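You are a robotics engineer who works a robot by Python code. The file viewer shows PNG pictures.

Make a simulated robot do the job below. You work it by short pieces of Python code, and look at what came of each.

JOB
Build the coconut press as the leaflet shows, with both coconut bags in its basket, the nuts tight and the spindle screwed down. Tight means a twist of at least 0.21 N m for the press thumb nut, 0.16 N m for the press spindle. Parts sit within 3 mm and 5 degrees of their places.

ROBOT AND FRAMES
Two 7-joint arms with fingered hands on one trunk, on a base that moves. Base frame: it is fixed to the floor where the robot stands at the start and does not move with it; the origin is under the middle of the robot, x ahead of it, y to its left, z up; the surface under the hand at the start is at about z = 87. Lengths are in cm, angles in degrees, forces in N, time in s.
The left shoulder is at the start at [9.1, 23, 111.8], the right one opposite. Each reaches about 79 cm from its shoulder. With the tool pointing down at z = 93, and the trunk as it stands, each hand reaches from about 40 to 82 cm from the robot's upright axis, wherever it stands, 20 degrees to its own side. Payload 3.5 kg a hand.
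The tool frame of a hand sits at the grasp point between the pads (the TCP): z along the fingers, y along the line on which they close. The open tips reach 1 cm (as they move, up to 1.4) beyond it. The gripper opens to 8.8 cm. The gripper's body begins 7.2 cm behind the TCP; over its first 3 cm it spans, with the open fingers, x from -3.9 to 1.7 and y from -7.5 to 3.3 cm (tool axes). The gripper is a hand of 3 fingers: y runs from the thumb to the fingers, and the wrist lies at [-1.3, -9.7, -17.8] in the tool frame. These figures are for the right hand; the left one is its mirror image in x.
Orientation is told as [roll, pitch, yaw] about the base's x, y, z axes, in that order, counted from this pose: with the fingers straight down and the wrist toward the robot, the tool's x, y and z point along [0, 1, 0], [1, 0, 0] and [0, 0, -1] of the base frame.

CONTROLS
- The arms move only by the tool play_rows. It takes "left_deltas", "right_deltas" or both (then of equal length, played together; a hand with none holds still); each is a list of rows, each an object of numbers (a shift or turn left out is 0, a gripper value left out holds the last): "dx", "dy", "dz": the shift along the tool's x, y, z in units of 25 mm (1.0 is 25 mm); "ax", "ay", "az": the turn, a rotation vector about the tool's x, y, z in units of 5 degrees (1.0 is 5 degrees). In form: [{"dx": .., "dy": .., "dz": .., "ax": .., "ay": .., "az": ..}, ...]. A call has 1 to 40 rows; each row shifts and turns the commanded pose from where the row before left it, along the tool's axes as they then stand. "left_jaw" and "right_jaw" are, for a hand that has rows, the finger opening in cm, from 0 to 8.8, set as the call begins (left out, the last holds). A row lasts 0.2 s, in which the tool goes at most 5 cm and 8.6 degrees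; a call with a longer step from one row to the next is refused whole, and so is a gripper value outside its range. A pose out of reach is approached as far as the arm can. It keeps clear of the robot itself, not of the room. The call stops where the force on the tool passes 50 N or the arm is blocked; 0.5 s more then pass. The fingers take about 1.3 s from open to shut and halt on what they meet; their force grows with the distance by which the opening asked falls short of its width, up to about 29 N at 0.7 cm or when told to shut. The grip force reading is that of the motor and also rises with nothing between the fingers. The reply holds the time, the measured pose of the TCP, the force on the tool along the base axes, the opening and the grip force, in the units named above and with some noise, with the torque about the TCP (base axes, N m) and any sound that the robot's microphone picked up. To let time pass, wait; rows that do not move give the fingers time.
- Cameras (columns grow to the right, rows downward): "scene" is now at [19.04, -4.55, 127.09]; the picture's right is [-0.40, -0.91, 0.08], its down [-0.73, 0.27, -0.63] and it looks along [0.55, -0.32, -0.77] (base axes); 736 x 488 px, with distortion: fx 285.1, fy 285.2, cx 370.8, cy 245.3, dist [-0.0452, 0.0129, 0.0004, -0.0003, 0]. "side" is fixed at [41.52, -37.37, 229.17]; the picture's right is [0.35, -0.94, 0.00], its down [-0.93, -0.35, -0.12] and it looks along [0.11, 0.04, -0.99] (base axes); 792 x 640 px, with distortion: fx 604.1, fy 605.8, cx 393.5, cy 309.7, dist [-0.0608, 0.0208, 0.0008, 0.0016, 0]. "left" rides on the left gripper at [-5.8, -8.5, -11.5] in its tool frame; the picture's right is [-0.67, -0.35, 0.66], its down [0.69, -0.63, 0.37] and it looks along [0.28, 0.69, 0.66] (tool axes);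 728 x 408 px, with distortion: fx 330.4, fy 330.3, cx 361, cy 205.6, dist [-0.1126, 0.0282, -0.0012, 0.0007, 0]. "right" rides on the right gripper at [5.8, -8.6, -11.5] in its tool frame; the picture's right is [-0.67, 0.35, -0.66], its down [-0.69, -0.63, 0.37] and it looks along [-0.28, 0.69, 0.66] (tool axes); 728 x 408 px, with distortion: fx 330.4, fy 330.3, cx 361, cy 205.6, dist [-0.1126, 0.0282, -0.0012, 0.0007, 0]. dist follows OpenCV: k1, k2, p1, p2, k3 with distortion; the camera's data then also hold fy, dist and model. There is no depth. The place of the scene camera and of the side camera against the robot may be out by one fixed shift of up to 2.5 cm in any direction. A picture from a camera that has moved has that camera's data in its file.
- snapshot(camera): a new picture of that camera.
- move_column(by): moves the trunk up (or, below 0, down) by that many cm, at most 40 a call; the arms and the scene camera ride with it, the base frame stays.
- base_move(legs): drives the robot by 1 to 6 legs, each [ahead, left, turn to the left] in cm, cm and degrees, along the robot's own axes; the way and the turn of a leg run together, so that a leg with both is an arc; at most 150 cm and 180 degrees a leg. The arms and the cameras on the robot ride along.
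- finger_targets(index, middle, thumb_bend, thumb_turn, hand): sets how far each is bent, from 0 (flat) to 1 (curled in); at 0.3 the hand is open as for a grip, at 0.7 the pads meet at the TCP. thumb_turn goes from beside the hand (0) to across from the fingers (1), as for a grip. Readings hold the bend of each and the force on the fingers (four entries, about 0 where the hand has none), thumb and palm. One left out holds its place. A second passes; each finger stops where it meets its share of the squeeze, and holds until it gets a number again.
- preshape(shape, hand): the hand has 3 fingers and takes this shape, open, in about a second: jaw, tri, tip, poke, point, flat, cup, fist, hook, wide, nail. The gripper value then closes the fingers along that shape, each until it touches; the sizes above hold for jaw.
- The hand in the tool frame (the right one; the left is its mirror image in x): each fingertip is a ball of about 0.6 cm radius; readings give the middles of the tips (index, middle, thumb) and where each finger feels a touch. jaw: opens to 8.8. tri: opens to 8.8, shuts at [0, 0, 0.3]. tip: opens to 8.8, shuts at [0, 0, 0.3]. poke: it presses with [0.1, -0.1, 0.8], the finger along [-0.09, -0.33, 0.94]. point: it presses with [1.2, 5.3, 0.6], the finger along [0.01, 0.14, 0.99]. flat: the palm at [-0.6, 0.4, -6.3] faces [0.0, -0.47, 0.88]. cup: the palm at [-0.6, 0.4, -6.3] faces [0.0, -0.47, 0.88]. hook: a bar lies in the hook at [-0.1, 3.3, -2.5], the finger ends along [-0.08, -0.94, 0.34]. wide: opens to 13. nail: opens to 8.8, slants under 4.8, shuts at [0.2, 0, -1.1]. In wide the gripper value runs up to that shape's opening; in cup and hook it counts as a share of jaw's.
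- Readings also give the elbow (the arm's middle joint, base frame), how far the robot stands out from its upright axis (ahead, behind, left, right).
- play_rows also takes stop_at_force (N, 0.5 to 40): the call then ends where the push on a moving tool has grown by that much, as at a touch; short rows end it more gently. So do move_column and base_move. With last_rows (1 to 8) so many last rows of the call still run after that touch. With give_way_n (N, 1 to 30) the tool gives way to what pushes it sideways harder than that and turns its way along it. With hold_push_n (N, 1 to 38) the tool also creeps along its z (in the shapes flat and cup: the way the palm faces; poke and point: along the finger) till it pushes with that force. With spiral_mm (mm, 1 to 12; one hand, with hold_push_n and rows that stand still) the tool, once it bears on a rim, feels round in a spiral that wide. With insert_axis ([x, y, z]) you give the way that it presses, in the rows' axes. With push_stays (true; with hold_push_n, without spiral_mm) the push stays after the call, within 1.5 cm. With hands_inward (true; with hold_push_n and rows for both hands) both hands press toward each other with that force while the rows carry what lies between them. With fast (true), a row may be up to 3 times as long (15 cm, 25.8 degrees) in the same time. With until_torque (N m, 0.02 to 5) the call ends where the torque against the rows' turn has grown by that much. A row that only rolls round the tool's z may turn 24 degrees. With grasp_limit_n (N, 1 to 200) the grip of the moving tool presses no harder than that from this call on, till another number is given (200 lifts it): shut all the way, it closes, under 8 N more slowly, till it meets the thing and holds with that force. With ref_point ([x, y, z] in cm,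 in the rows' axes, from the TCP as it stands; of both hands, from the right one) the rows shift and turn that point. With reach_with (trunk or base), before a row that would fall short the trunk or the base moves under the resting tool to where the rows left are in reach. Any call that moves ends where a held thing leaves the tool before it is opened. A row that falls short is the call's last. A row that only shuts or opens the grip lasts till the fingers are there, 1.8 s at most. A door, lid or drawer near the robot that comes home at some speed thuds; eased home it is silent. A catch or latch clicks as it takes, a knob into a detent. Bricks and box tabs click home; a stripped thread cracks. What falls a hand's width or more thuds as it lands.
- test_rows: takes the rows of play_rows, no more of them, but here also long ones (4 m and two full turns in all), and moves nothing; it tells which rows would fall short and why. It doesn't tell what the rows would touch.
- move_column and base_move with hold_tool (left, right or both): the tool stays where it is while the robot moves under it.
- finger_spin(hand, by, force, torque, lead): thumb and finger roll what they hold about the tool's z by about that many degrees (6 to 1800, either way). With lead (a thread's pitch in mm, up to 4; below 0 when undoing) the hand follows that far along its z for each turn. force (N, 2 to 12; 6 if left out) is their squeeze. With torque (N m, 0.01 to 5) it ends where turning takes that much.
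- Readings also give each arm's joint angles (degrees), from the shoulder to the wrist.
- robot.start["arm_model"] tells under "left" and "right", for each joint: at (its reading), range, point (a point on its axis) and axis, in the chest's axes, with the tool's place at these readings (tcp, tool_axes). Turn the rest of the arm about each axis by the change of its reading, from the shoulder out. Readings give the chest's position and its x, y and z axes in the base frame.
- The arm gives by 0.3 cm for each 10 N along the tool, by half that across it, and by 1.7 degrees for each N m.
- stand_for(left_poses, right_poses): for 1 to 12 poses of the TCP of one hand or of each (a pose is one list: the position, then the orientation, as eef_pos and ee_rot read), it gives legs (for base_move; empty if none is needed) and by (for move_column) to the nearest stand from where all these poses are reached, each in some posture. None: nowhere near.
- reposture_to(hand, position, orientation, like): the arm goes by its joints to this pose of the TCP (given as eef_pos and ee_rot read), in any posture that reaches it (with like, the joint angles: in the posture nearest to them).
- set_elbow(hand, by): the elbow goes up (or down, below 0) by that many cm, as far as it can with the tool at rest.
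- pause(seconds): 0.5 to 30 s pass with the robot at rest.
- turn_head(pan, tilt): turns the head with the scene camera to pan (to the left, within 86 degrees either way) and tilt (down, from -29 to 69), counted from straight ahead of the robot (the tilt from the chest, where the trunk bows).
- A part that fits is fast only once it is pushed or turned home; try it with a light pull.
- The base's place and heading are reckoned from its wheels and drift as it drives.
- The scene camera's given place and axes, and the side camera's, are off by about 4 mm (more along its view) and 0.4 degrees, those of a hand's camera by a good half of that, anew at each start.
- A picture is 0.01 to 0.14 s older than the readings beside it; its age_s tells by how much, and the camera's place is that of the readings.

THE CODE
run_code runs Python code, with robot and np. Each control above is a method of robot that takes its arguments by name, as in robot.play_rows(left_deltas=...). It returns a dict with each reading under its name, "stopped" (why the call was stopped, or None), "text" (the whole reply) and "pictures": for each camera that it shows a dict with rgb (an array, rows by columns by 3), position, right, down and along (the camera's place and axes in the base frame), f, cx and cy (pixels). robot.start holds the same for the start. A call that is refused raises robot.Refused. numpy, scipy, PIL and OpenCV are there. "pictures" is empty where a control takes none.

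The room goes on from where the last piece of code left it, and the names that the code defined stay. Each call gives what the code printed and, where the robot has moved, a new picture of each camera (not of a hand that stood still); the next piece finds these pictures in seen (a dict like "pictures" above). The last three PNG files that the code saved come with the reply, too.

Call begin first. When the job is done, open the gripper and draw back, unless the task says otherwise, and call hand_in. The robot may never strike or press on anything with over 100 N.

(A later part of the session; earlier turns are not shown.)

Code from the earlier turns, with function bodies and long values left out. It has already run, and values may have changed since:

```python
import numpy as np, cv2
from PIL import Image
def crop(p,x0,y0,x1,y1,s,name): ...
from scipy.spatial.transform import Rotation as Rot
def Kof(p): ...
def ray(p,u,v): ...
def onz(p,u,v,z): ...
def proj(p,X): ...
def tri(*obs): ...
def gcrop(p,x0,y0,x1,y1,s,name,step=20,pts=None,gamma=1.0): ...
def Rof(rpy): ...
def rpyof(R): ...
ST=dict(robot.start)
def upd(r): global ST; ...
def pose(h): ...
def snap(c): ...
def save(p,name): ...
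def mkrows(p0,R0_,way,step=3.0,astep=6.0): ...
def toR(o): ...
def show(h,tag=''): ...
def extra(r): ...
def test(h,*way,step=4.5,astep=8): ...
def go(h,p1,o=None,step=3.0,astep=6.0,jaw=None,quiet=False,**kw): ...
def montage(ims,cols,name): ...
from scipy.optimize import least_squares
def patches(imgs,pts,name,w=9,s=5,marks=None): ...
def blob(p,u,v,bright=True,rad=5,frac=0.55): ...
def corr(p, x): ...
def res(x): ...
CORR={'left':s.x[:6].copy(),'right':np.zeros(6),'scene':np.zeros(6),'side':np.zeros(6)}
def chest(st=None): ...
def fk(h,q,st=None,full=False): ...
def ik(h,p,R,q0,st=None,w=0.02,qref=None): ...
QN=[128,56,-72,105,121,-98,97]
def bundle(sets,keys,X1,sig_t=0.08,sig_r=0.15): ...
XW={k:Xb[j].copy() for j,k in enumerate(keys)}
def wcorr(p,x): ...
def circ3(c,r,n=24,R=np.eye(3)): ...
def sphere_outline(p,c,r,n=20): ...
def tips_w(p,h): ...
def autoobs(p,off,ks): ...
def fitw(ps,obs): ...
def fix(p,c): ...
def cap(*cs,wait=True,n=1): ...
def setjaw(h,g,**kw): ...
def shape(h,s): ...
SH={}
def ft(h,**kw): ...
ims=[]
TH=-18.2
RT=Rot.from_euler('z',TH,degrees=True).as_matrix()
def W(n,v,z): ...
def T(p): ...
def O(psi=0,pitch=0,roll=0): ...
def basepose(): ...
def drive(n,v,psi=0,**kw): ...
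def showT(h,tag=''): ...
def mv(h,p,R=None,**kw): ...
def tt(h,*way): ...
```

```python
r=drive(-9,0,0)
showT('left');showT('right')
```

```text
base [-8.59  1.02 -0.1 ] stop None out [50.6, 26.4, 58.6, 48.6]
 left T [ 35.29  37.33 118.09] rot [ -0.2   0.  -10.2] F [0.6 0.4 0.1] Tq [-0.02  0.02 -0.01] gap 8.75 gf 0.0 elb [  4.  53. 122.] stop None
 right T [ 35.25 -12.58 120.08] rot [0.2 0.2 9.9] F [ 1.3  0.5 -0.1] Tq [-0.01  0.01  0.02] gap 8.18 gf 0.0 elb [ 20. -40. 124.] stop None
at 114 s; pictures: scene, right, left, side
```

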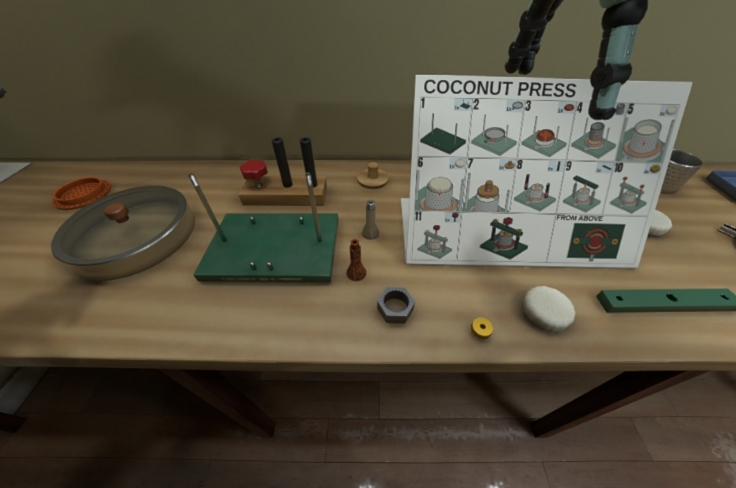

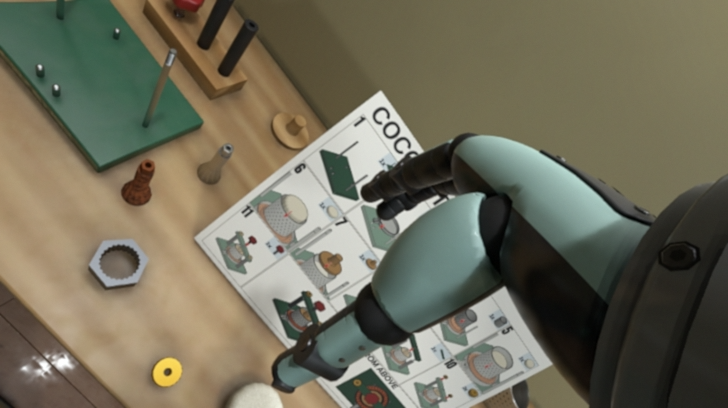

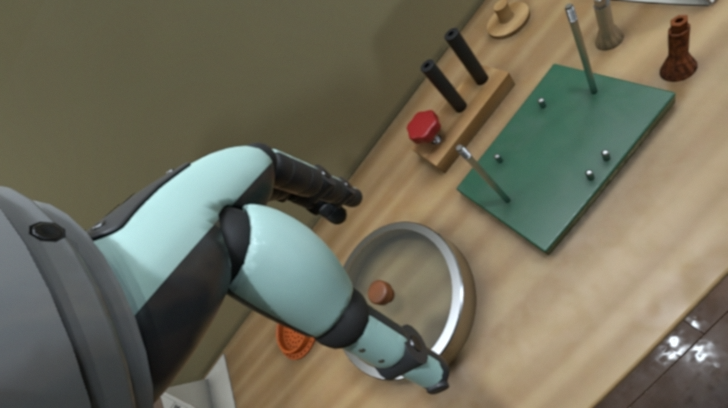

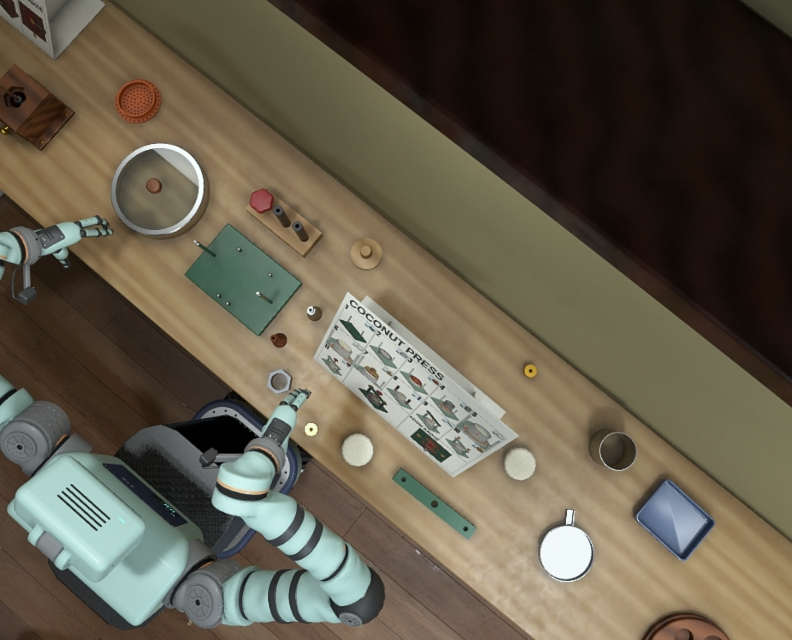

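```python
setjaw('right',0.6)
LF=[]
for v in (-24,-36,-48):
    print(tt('right',((44,v,106),O(10))))
mv('right',(38,-20,112),O(10))
for v in (-24,-36,-48):
    r=mv('right',(44,v,106),O(10))
    LF.append(cap('right',n=4))
def rect_leaf(p,name=None,s=36):
    a=np.array([58.6,-5.0,113.3]);dv=np.array([0,-1.,0]);dd=np.array([43.4-58.6,0,87-113.3]);L=np.linalg.norm(dd);dd/=L
    uu,vv=np.meshgrid(np.arange(int(43*s))/s,np.arange(int(31*s))/s)
    X=(a+uu[...,None]*dv+vv[...,None]*dd).reshape(-1,3)@RT.T
    m=proj(p,X).reshape(uu.shape+(2,)).astype(np.float32)
    o=cv2.remap(p['rgb'],m[...,0],m[...,1],cv2.INTER_CUBIC)
    if name: Image.fromarray(o).save(name)
    return o
for p,nm in zip(LF,'abc'): rect_leaf(p,nm+'.png')
```

```text
>> right joints allow a turn about the tool's z of: [70.0, -80.0]
every row is in reach
every row is in reach
every row is in reach
  >> right joints allow a turn about the tool's z of: [100.0, -80.0]
 right T [ 37.76 -20.18 111.73] rot [-0.1 -0.4  9.9] F [-0.5 -0.2 -0.3] Tq [ 0.   -0.04 -0.03] gap 0.61 gf 0.1 elb [ 17. -46. 118.] stop None
  >> right joints allow a turn about the tool's z of: [110.0, -90.0]
 right T [ 44.07 -23.84 106.25] rot [ 0.1  0.2 10. ] F [-0.2 -0.3 -0.2] Tq [-0.03  0.03 -0.03] gap 0.61 gf 0.1 elb [ 17. -47. 113.] stop None
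  >> right joints allow a turn about the tool's z of: [90.0, -70.0]
 right T [ 44.02 -35.74 106.1 ] rot [ 0.2  0.1 10. ] F [ 0.6 -0.3  0.4] Tq [ 0.01 -0.04 -0.03] gap 0.61 gf 0.1 elb [ 10. -51. 114.] stop None
  >> right joints allow a turn about the tool's z of: [100.0, -60.0]
 right T [ 44.3  -48.35 105.91] rot [ 0.2  0.2 10. ] F [0.  0.9 0. ] Tq [ 0.01  0.   -0.02] gap 0.61 gf 0.1 elb [  7. -51. 115.] stop None
at 126 s; pictures: scene, right, side, a.png, b.png, c.png
```

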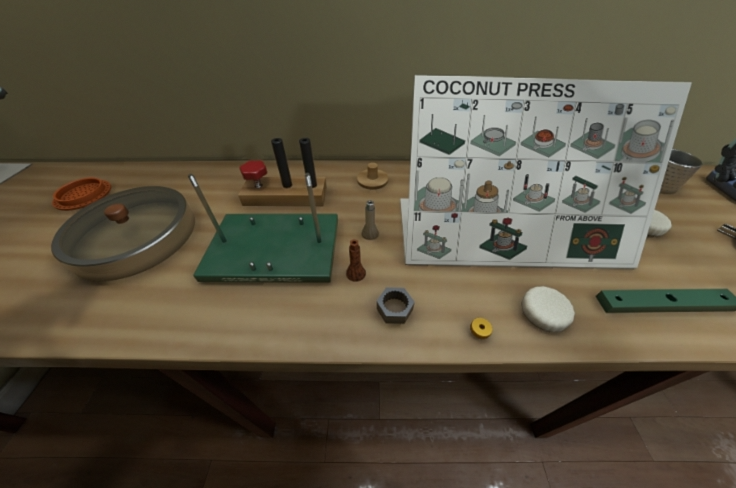

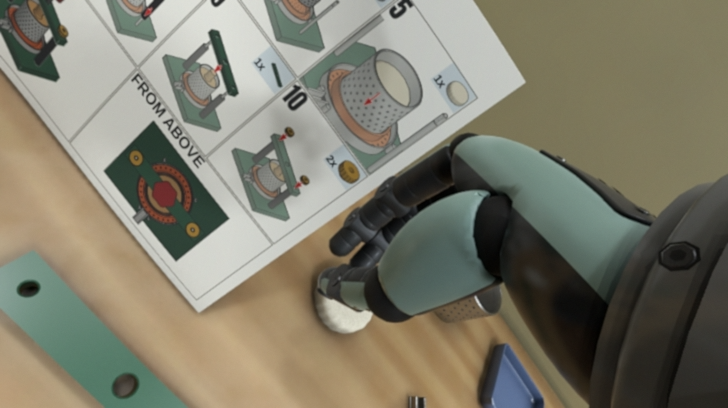

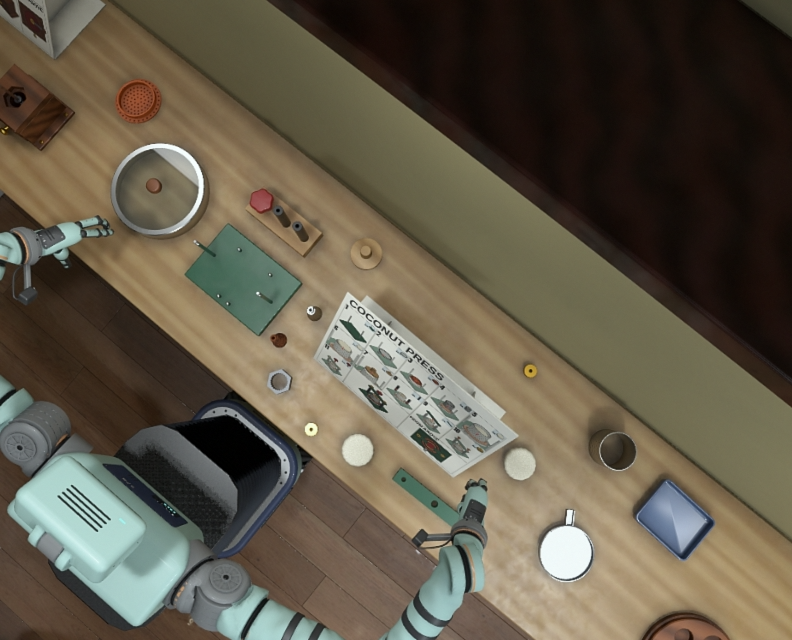

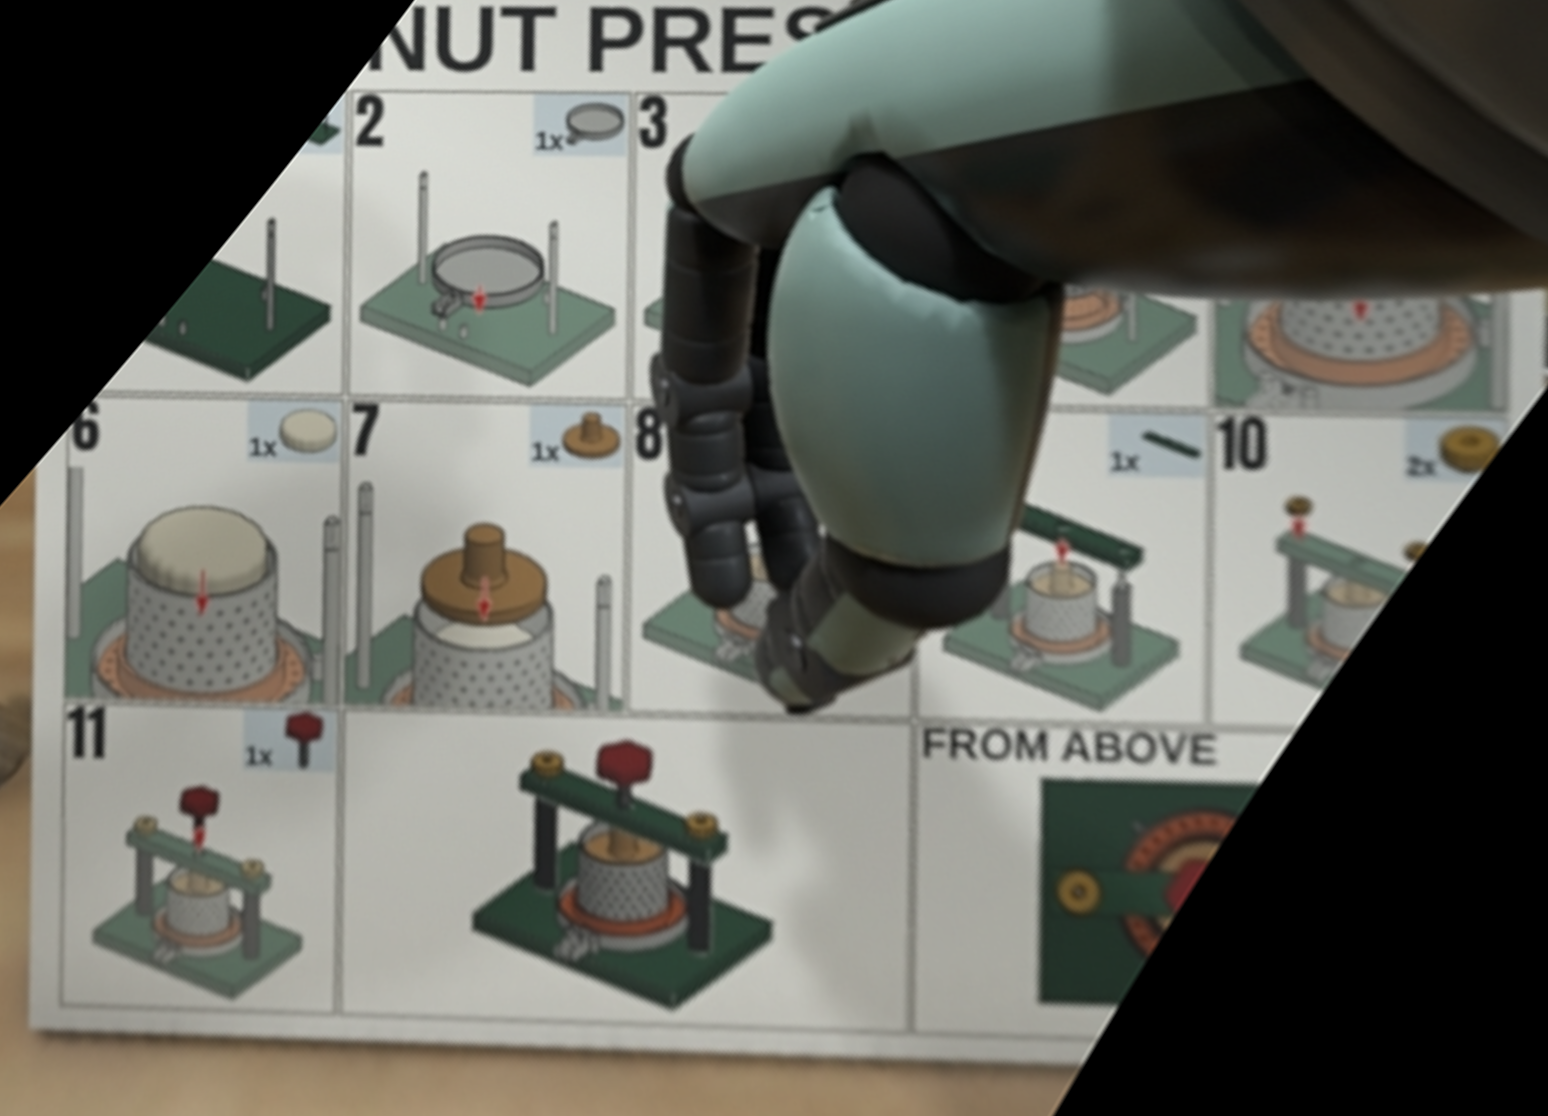

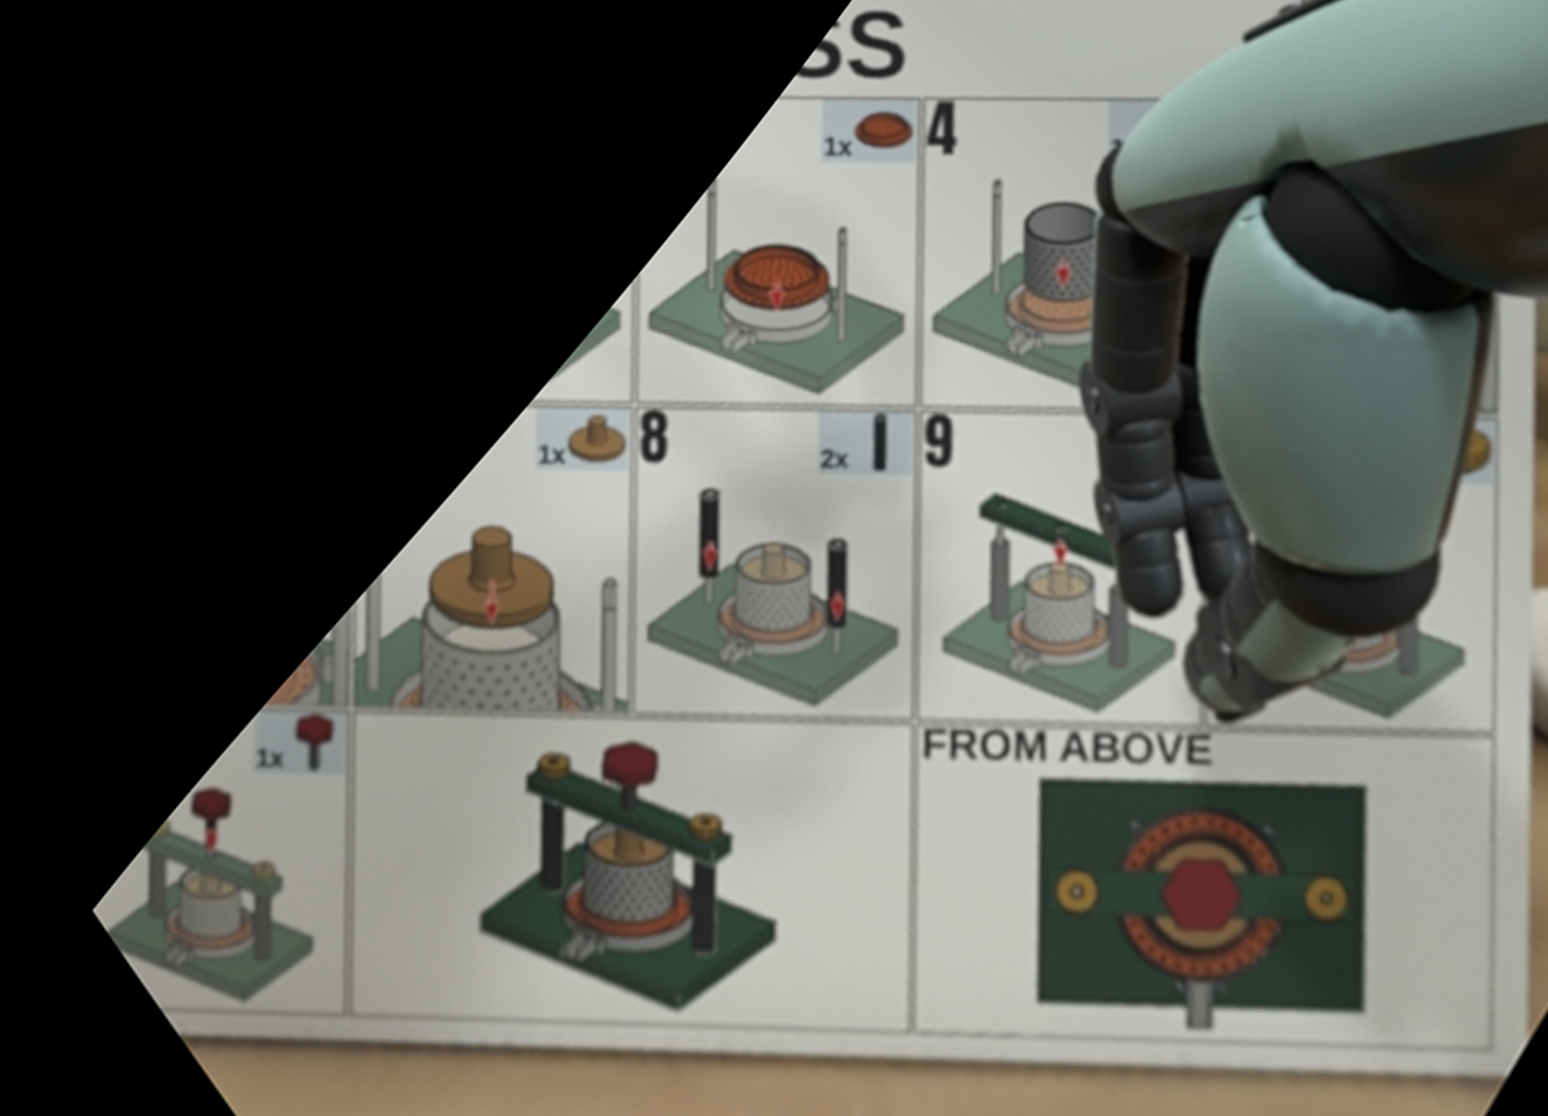

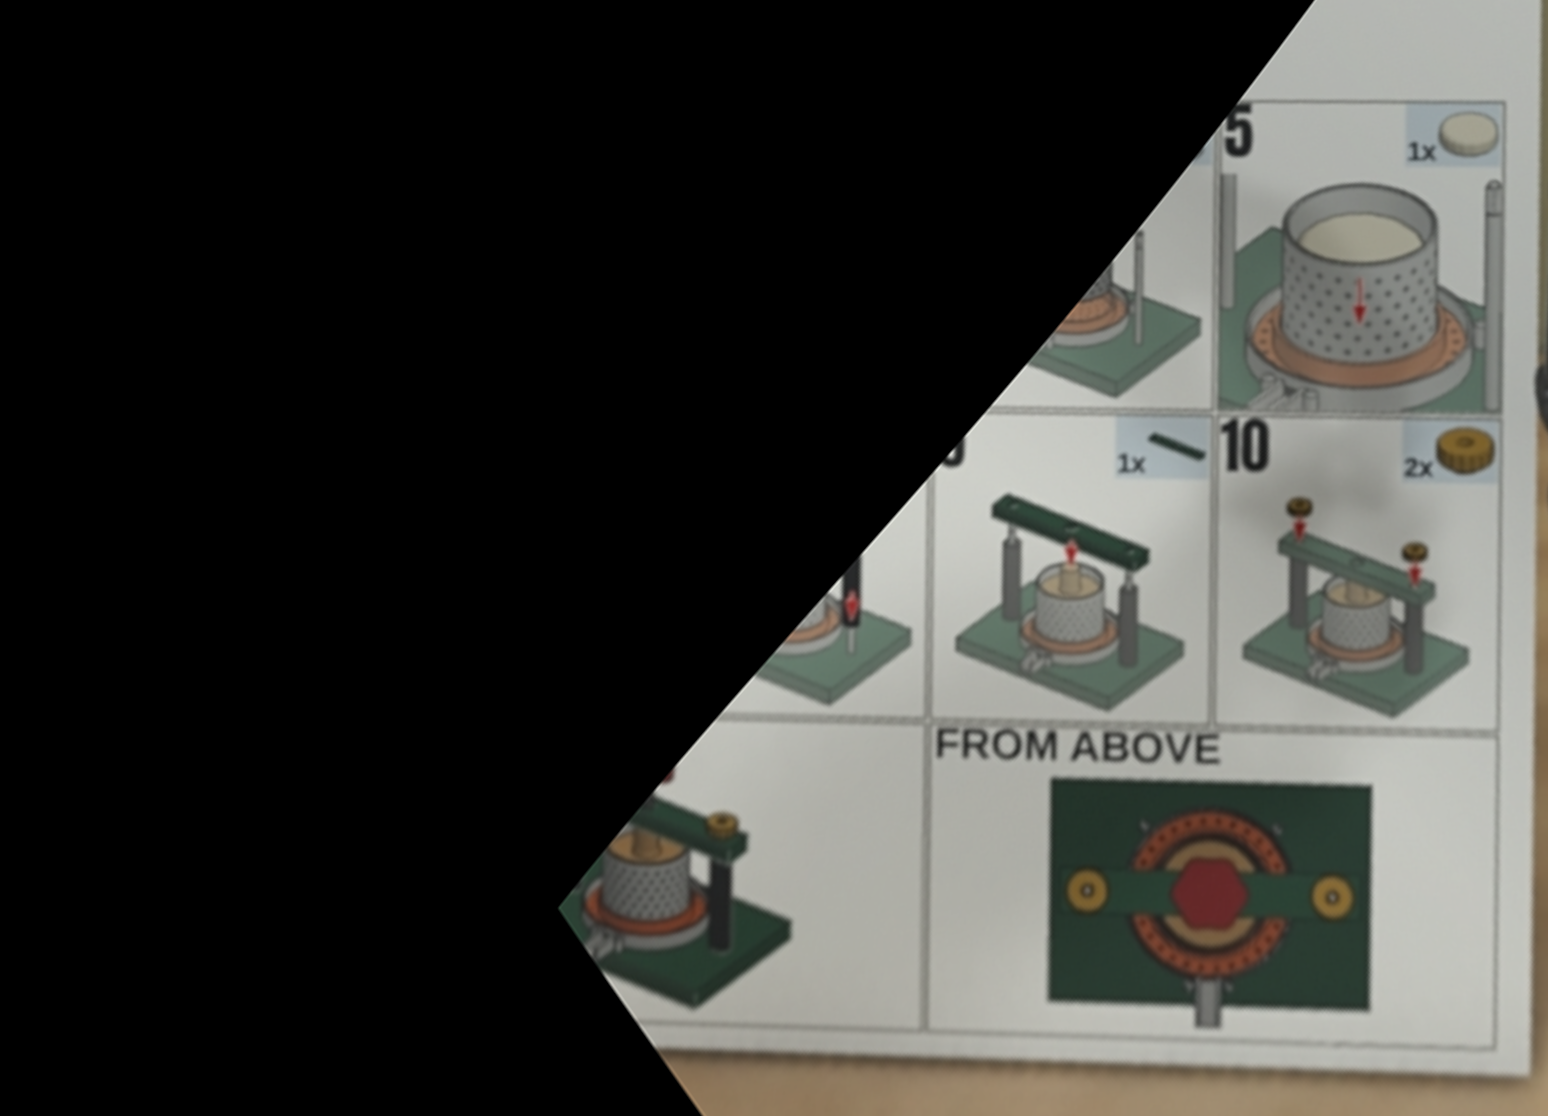

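```python
mv('right',(36,-44,114),O(10),jaw=8.8)
mv('right',(35,-22,116),O(10))
r=drive(-9,-62,0)
showT('left');showT('right')
upd(robot.turn_head(pan=-10,tilt=30))
```

```text
>> right joints allow a turn about the tool's z of: [120.0, -40.0]
 right T [ 35.89 -43.98 114.06] rot [-0.2 -0.3 10.3] F [ 0.1  0.3 -0.4] Tq [0.02 0.02 0.01] gap 8.01 gf 0.1 elb [ -2. -47. 127.] stop None
  >> right joints allow a turn about the tool's z of: [60.0, -50.0]
 right T [ 35.27 -21.67 115.74] rot [ 0.   0.  10.1] F [-0.1 -0.3  0.3] Tq [0.03 0.01 0.  ] gap 8.01 gf 0.0 elb [  3. -42. 132.] stop None
base [ -8.96 -60.28  -0.7 ] stop None out [50.7, 26.4, 58.7, 51.2]
 left T [ 35.62 -24.66 117.84] rot [ -0.1   0.2 -10.7] F [ 0.4  0.8 -0.4] Tq [ 0.03  0.01 -0.01] gap 8.75 gf 0.0 elb [  5.  -9. 122.] stop None
 right T [ 34.84 -83.78 115.68] rot [-0.1  0.   9.4] F [0.2 0.2 0.6] Tq [ 0.01 -0.01  0.01] gap 8.01 gf 0.0 elb [   3. -104.  132.] stop None
at 135 s; pictures: scene, right, left, side
```

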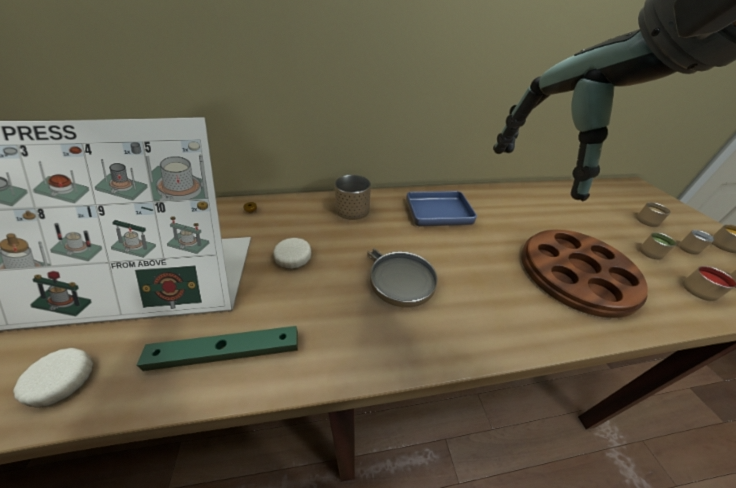

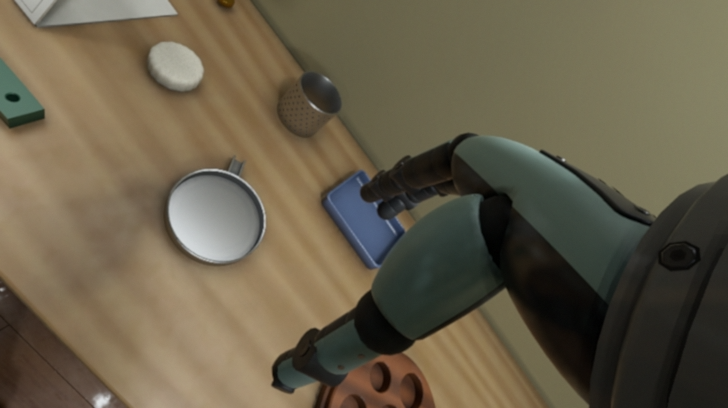

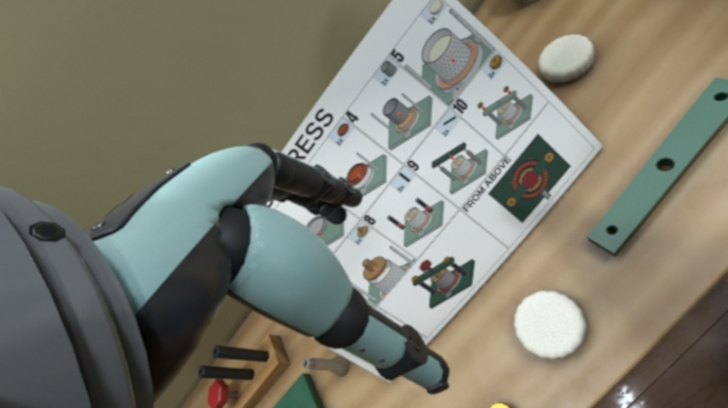

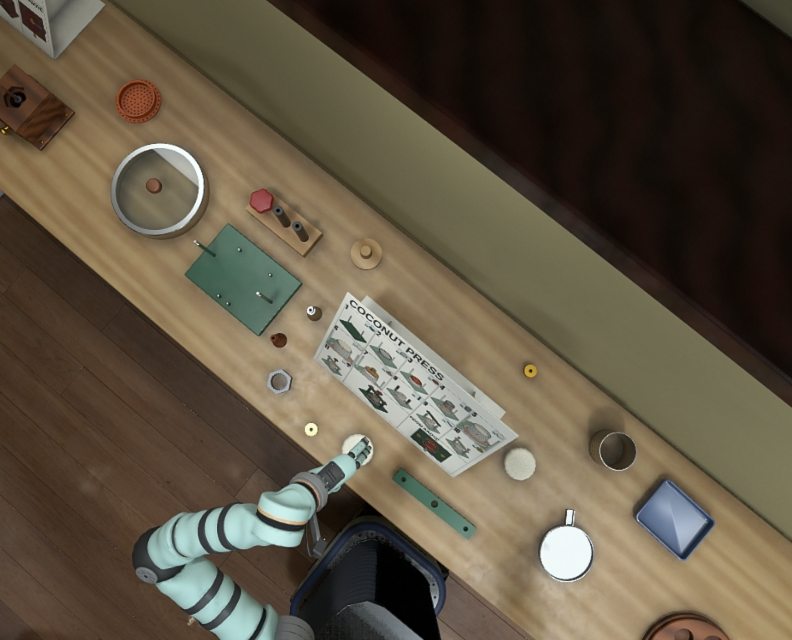

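```python
def topv(p,n0,v0,z,half=8,s=35,grid=1,marks=None,gamma=1.0,circles=None):
    N=int(2*half*s);jj,ii=np.meshgrid(np.arange(N),np.arange(N))
    X=np.stack([n0+half-ii/s,v0+half-jj/s,z+0*ii],-1).reshape(-1,3)@RT.T
    m=proj(p,X).reshape(N,N,2).astype(np.float32)
    o=cv2.remap(p['rgb'],m[...,0],m[...,1],cv2.INTER_CUBIC)
    if gamma!=1:o=(255*(o/255.)**gamma).astype(np.uint8)
    px=lambda n,v:(int(round((v0+half-v)*s)),int(round((n0+half-n)*s)))
    if grid:
        lab=max(1,int(round(60/s/grid)))*grid
        for n in np.arange(np.ceil((n0-half)/grid)*grid,n0+half,grid):
            y=px(n,0)[1];cv2.line(o,(0,y),(6,y),(255,255,0),1)
            if abs(n/lab-round(n/lab))<1e-6:cv2.putText(o,'%g'%n,(8,y+4),0,.4,(255,255,0),1)
            for v in np.arange(np.ceil((v0-half)/grid)*grid,v0+half,grid):
                x,y=px(n,v)
                if 0<=x<N and 0<=y<N:o[y,x]=(0,255,255)
        for v in np.arange(np.ceil((v0-half)/grid)*grid,v0+half,grid):
            x=px(0,v)[0];cv2.line(o,(x,0),(x,6),(255,255,0),1)
            if abs(v/lab-round(v/lab))<1e-6:cv2.putText(o,'%g'%v,(x-12,18),0,.4,(255,255,0),1)
    for mk in marks or []: cv2.drawMarker(o,px(mk[0],mk[1]),(255,0,255),cv2.MARKER_CROSS,9,1)
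    for c in circles or []:
        for a in np.linspace(0,2*np.pi,48,endpoint=False): cv2.circle(o,px(c[0]+c[2]*np.cos(a),c[1]+c[2]*np.sin(a)),1,(255,0,255),-1)
    return o
def ov(p,ptsT,s=None,mg=25,size=620,gamma=1.0,draw=True):
    uv=proj(p,np.atleast_2d(ptsT)@RT.T);H,Wd=p['rgb'].shape[:2]
    ok=(uv[:,0]>-50)&(uv[:,0]<Wd+50)&(uv[:,1]>-50)&(uv[:,1]<H+50)
    if not ok.any(): return np.zeros((10,10,3),np.uint8)
    lo=uv[ok].min(0)-mg;hi=uv[ok].max(0)+mg
    s=s or size/max(hi-lo)
    return gcrop(p,lo[0],lo[1],hi[0],hi[1],s,None,pts=uv if draw else None,gamma=gamma)
PV=[]
for p_,R_ in (((44,-80,100),O(10,10)),((46,-81,99),O(60,5)),((44,-74,99),O(-35,5)),((43,-79,95),O(0,-15))):
    t=tt('right',(p_,R_))
    if not t.startswith('every'): print(t);continue
    mv('right',p_,R_);PV.append(cap('right'))
montage([ov(p,circ3((45.5,-77.5,88.5),9),draw=False) for p in PV],2,'a.png')
```

```text
>> right joints allow a turn about the tool's z of: [0.0, -50.0]
 right T [ 44.22 -80.09  99.93] rot [ 0.1 10.2 10.2] F [-0.5 -0.1  0. ] Tq [-0.    0.01  0.03] gap 8.01 gf 0.2 elb [  17. -101.  125.] stop None
  >> right joints allow a turn about the tool's z of: [60.0, 0.0]
 right T [ 46.03 -81.19  98.92] rot [ 0.   5.  59.9] F [-0.2  0.3 -0.2] Tq [ 0.02  0.02 -0.03] gap 8.01 gf 0.1 elb [  18. -102.  122.] stop None
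right hand would fall short: row 7, 8, 9, 10, 11, 12 (row 7: joint 1, 2 at its end (1 is at the shoulder); short by 0.8 cm and 8.0 degrees; another posture of the arm reaches the last pose; with reach_with the robot looks for a place from which the rows are in reach)
  >> right joints allow a turn about the tool's z of: [10.0, -40.0]
 right T [ 42.99 -78.94  95.26] rot [  0.  -15.4   0. ] F [-0.3 -0.7 -1.1] Tq [ 0.    0.   -0.02] gap 8.01 gf 0.1 elb [  16. -101.  125.] stop None
at 148 s; pictures: scene, right, side, a.png
```

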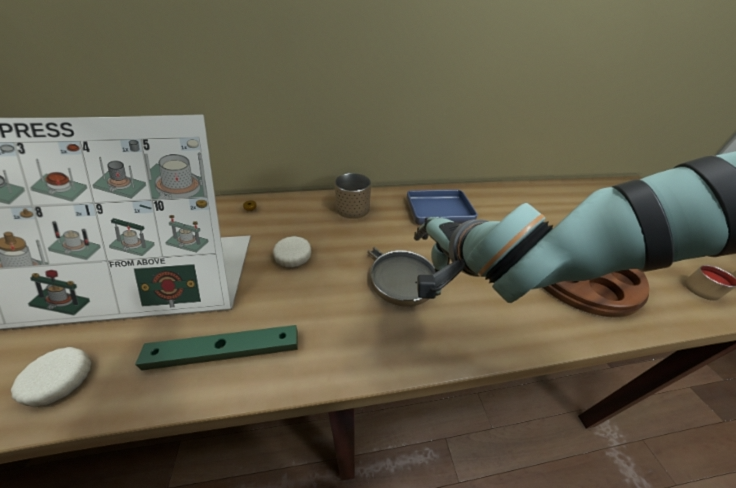

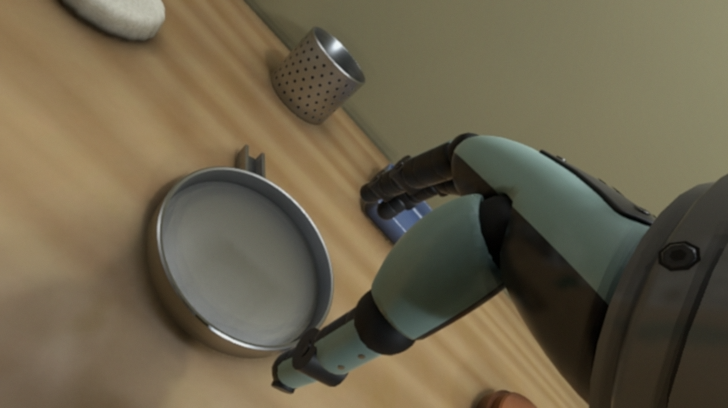

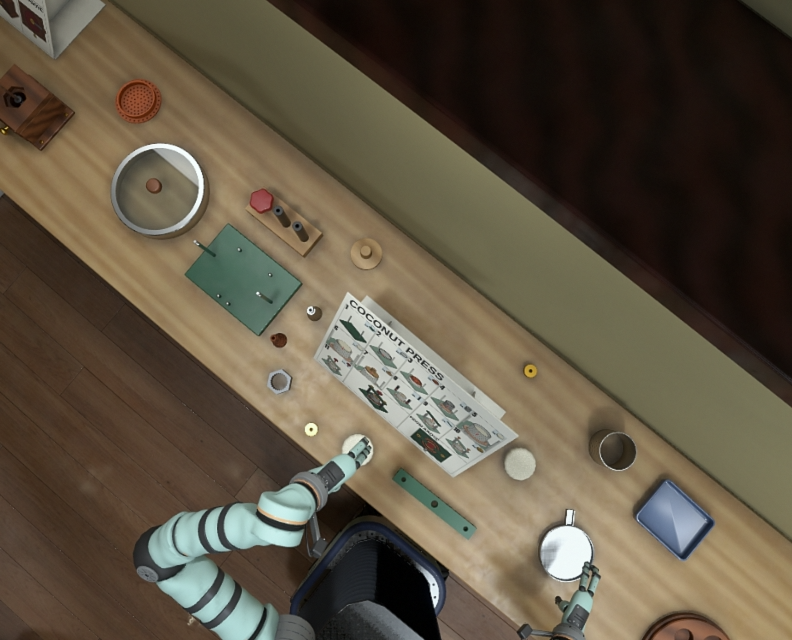

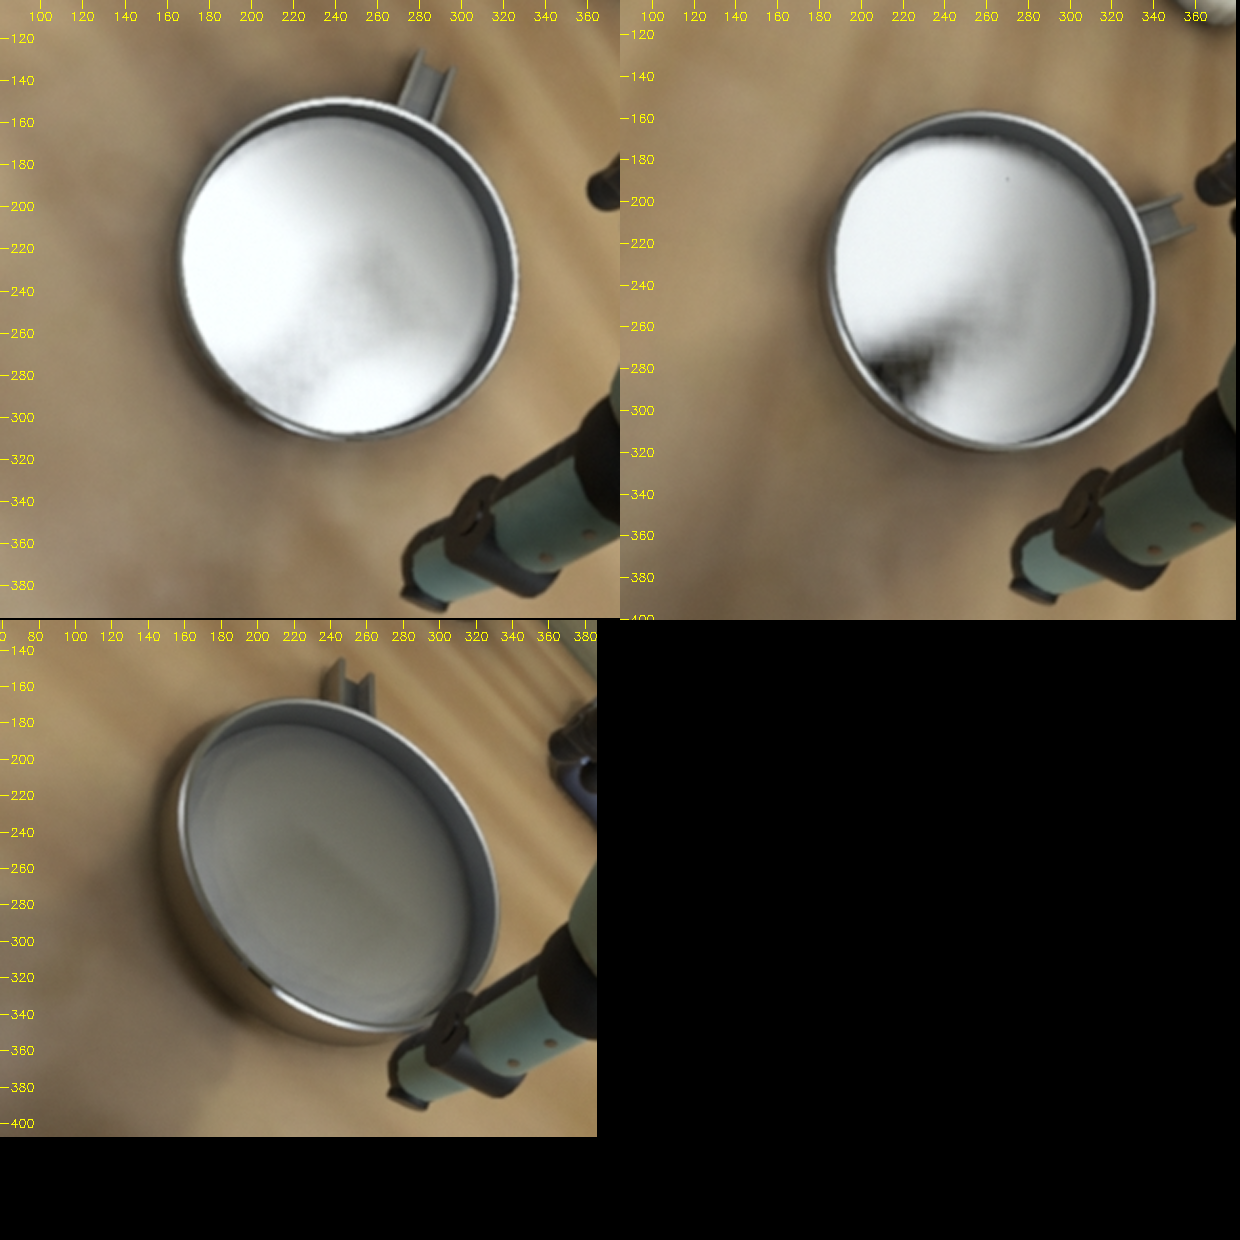

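```python
def cdist(p,c,r,uvs,Rm=np.eye(3)):
    C=proj(p,circ3(c,r,360,Rm)@RT.T);out=[]
    for uv in uvs:
        k=np.argmin(((C-uv)**2).sum(1));t=C[(k+1)%360]-C[k-1];t/=np.linalg.norm(t)
        out.append((uv-C[k])@np.array([t[1],-t[0]]))
    return np.array(out)
def fitc(obs,x0,fixed=(),tilt=False):
    # x: n,v,z,r,(rx,ry)
    x0=np.array(list(x0)+[0,0][:6-len(x0)],float);free=[i for i in range(6 if tilt else 4) if i not in fixed]
    def f(y):
        x=x0.copy();x[free]=y;Rm=Rot.from_euler('xy',x[4:6],degrees=True).as_matrix()
        return np.concatenate([cdist(p,x[:3],x[3],np.array(u,float),Rm) for p,u in obs])
    s=least_squares(f,x0[free],loss='soft_l1',f_scale=0.7,diff_step=None)
    x=x0.copy();x[free]=s.x
    return x,float(np.sqrt(np.mean(s.fun**2)))
def triT(*o):
    X,e=tri(*o);return T(X),e
def onzT(p,u,v,z): return T(onz(p,u,v,z))
a,b,c=PV
x,e=fitc([(a,[(241,149.5),(326,232),(250,309.5),(166.5,222),(280,158.5),(190,172)]),(b,[(255,157.5),(339.5,245),(270,317.5),(186,228),(320,189)]),(c,[(222,168),(331,285),(268,348),(157.5,232),(220,329)])],(45.5,-77.5,88.8,6.1));print(x,e);PAN=x
print('floor',fitc([(a,[(240,157.5),(316.5,235),(290,177)]),(b,[(250,169),(329.5,248),(300,185)]),(c,[(218,181),(317.5,285),(280,212)])],(x[0],x[1],87.2,5.9),fixed=(0,1)))
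print('spout',triT((a,281.5,124.5),(b,353,197.5),(c,247,144.5)),triT((a,296.5,133.5),(b,359,212),(c,264,152.5)))
print(ST['right_joint angles'])
montage([ov(p,circ3(x[:3],x[3],48)) for p in PV],2,'a.png')
```

```text
[ 46.4  -76.77  89.08   5.96   0.     0.  ] 1.882003007476164
floor (array([ 46.4 , -76.77,  87.42,   5.93,   0.  ,   0.  ]), 1.3778366644023912)
spout (array([ 54.13, -71.35,  88.46]), [0.09, 0.03, 0.1]) (array([ 54.75, -72.7 ,  88.61]), [0.1, 0.04, 0.12])
[-45.9, 146.6, 55.0, 125.6, 59.9, -61.8, 124.4]
at 148 s; pictures: a.png
```

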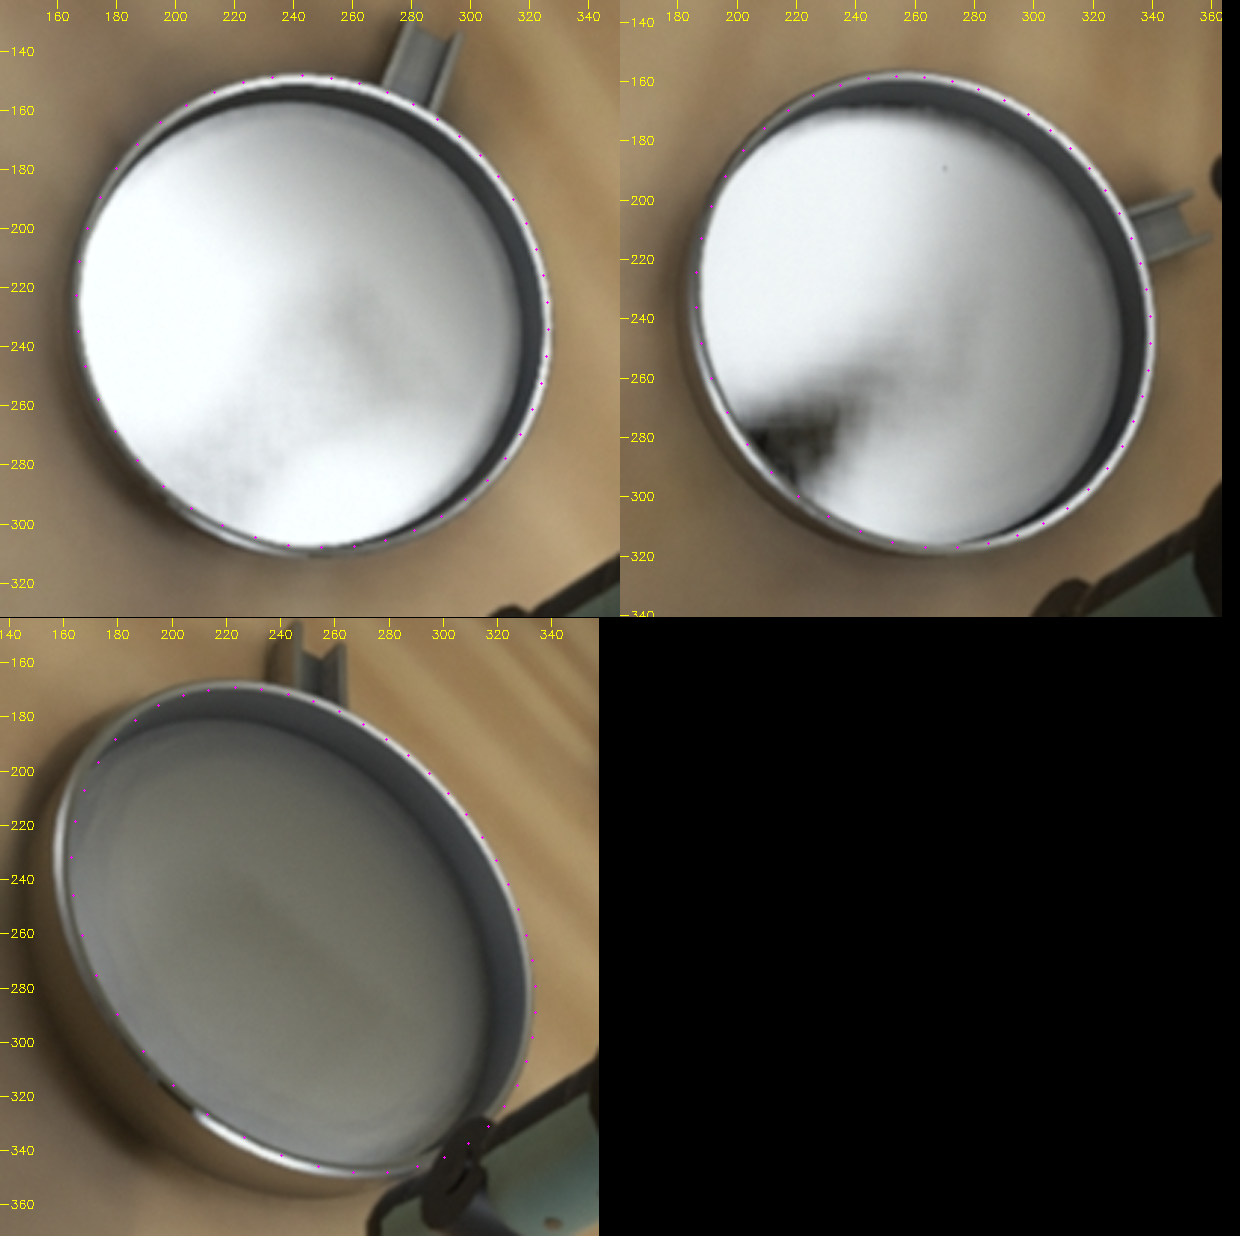

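```python
def cdist(p,c,r,uvs,Rm=np.eye(3)):
    out=[];nz=RT@Rm[:,2];cw=RT@np.array(c)
    for u,v in uvs:
        vals=[]
        for du,dv in((0,0),(.5,0),(0,.5)):
            o,d=ray(p,u+du,v+dv);X=o+d*((cw-o)@nz)/(d@nz);vals.append(np.linalg.norm(X-cw)-r)
        out.append(vals[0]/(2*np.hypot(vals[1]-vals[0],vals[2]-vals[0])))
    return np.array(out)
ob=[(a,[(241,149.5),(326,232),(250,309.5),(166.5,222),(280,158.5),(190,172)]),(b,[(255,157.5),(339.5,245),(270,317.5),(186,228),(320,189)]),(c,[(222,168),(331,285),(268,348),(157.5,232),(220,329)])]
x,e=fitc(ob,(45.5,-77.5,88.8,6.1));print(x,e);PAN=x
for p,u in ob: print(cdist(p,x[:3],x[3],u), fitc([(p,u)],(45.5,-77.5,88.8,6.1),fixed=(2,)))
for tp,R_ in (((46,-76,100),O(0)),((46,-76,90),O(0)),((46,-76,90),O(-45)),((46,-76,90),O(90))):
    for q0 in (QN,[100,70,-50,100,120,-100,100]):
        q,e=ik('right',W(*tp),R_,q0);print(tp,q,round(e,2),T(fk('right',q,full=True)[2][3]))
print(ST['trunk travel left (down, up)'],ST['chest position'],ST['chest axes'])
```

```text
[ 46.41 -76.77  89.05   5.96   0.     0.  ] 1.862234645304553
[-1.56 -0.13  1.66 -0.39 -0.9  -2.96] (array([ 46.45, -76.89,  88.8 ,   6.01,   0.  ,   0.  ]), 0.5652205213616113)
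[ 0.56  0.34  0.34 -0.08  1.22] (array([ 46.55, -76.65,  88.8 ,   6.07,   0.  ,   0.  ]), 0.28251980233919455)
[ 1.11 -2.68  0.13  5.08 -2.05] (array([ 46.54, -76.61,  88.8 ,   6.05,   0.  ,   0.  ]), 1.7113558114104332)
(46, -76, 100) [106.12  68.   -79.62 113.4   95.09 -87.01  99.14] 0.0 [  22.63 -102.5   119.03]
(46, -76, 100) [  90.75   63.81  -59.3   113.02   95.66 -101.89  100.44] 0.0 [  23.79 -102.75  113.35]
(46, -76, 90) [ 94.54  64.21 -83.1  114.67  77.77 -80.51 104.18] 0.0 [  23.94 -102.5   113.77]
(46, -76, 90) [ 79.1   60.59 -63.17 114.36  78.48 -93.58 101.1 ] 0.0 [  23.61 -103.04  107.74]
(46, -76, 90) [ 111.66   50.04 -101.21  105.06  102.25 -103.98  158.18] 0.0 [ 27.6  -94.36 118.79]
(46, -76, 90) [  98.51   50.6   -84.14  105.11  102.36 -120.18  161.45] 0.0 [ 27.84 -96.24 113.37]
(46, -76, 90) [ 67.93  51.17 -39.47  84.91 128.81 -95.54 -21.27] 0.0 [  23.79 -101.15  101.88]
(46, -76, 90) [  62.72   43.71  -26.64   84.6   124.86 -108.14  -14.7 ] 0.0 [ 23.71 -99.09  98.27]
[-17.8, 27.7] [-23.94, -55.76, 109.55] [[0.9265, -0.3145, -0.2067], [0.3213, 0.947, -0.0007], [0.1959, -0.0658, 0.9784]]
at 148 s; pictures: none, as the robot has not moved
```

```python
def jpath(h,pT,R_,q0,n=9):
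    qa=np.array(ST[h+'_joint angles']);qb,e=ik(h,W(*pT),R_,q0);print(qa,qb,round(e,2))
    for t in np.linspace(0,1,n):
        p,R,pts,_=fk(h,qa+(qb-qa)*t,full=True);print(round(t,2),T(p),rpyof(RT.T@R).round(0),'elb',T(pts[3]).round(0))
    return qb
def repost(h,pT,R_,q):
    r=upd(robot.reposture_to(hand=h,position=[float(a) for a in W(*pT)],orientation=[float(a) for a in rpyof(R_)],like=[float(a) for a in q]));extra(r);showT(h);print(ST[h+'_joint angles']);return r
print(tt('right',((40,-86,108),O(10))))
mv('right',(40,-86,108),O(10))
qb=jpath('right',(42,-82,108),O(10),[100,75,-65,113,110,-100,90])
```

```text
every row is in reach
  >> right joints allow a turn about the tool's z of: [60.0, -70.0]
 right T [ 40.01 -85.85 107.81] rot [ 0.1  0.4 10.2] F [-0.3  0.  -0.3] Tq [ 0.01  0.03 -0.03] gap 8.01 gf 0.1 elb [   8. -107.  126.] stop None
[-26.  129.4  55.7 112.7 119.2 -65.9  59.5] [ 98.65  82.03 -58.2  116.84 111.75 -93.25  78.66] 0.0
0.0 [ 39.63 -85.73 108.01] [-0.  0. 10.] elb [   8. -107.  126.]
0.12 [ 39.34 -91.19 110.01] [-0. -3.  3.] elb [   5. -109.  126.]
0.25 [ 38.82 -95.08 110.67] [ 2. -4. -3.] elb [   3. -110.  123.]
0.38 [ 38.67 -96.96 110.14] [ 6. -4. -7.] elb [   3. -112.  121.]
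0.5 [ 39.16 -96.68 108.99] [ 9. -3. -7.] elb [   4. -113.  118.]
0.62 [ 40.13 -94.4  107.89] [11. -2. -5.] elb [   6. -113.  116.]
0.75 [ 41.15 -90.65 107.28] [10. -1. -1.] elb [  10. -112.  116.]
0.88 [ 41.83 -86.22 107.33] [ 7. -0.  5.] elb [  14. -110.  116.]
1.0 [ 42. -82. 108.] [-0.  0. 10.] elb [  17. -108.  119.]
at 152 s; pictures: scene, right, side
```

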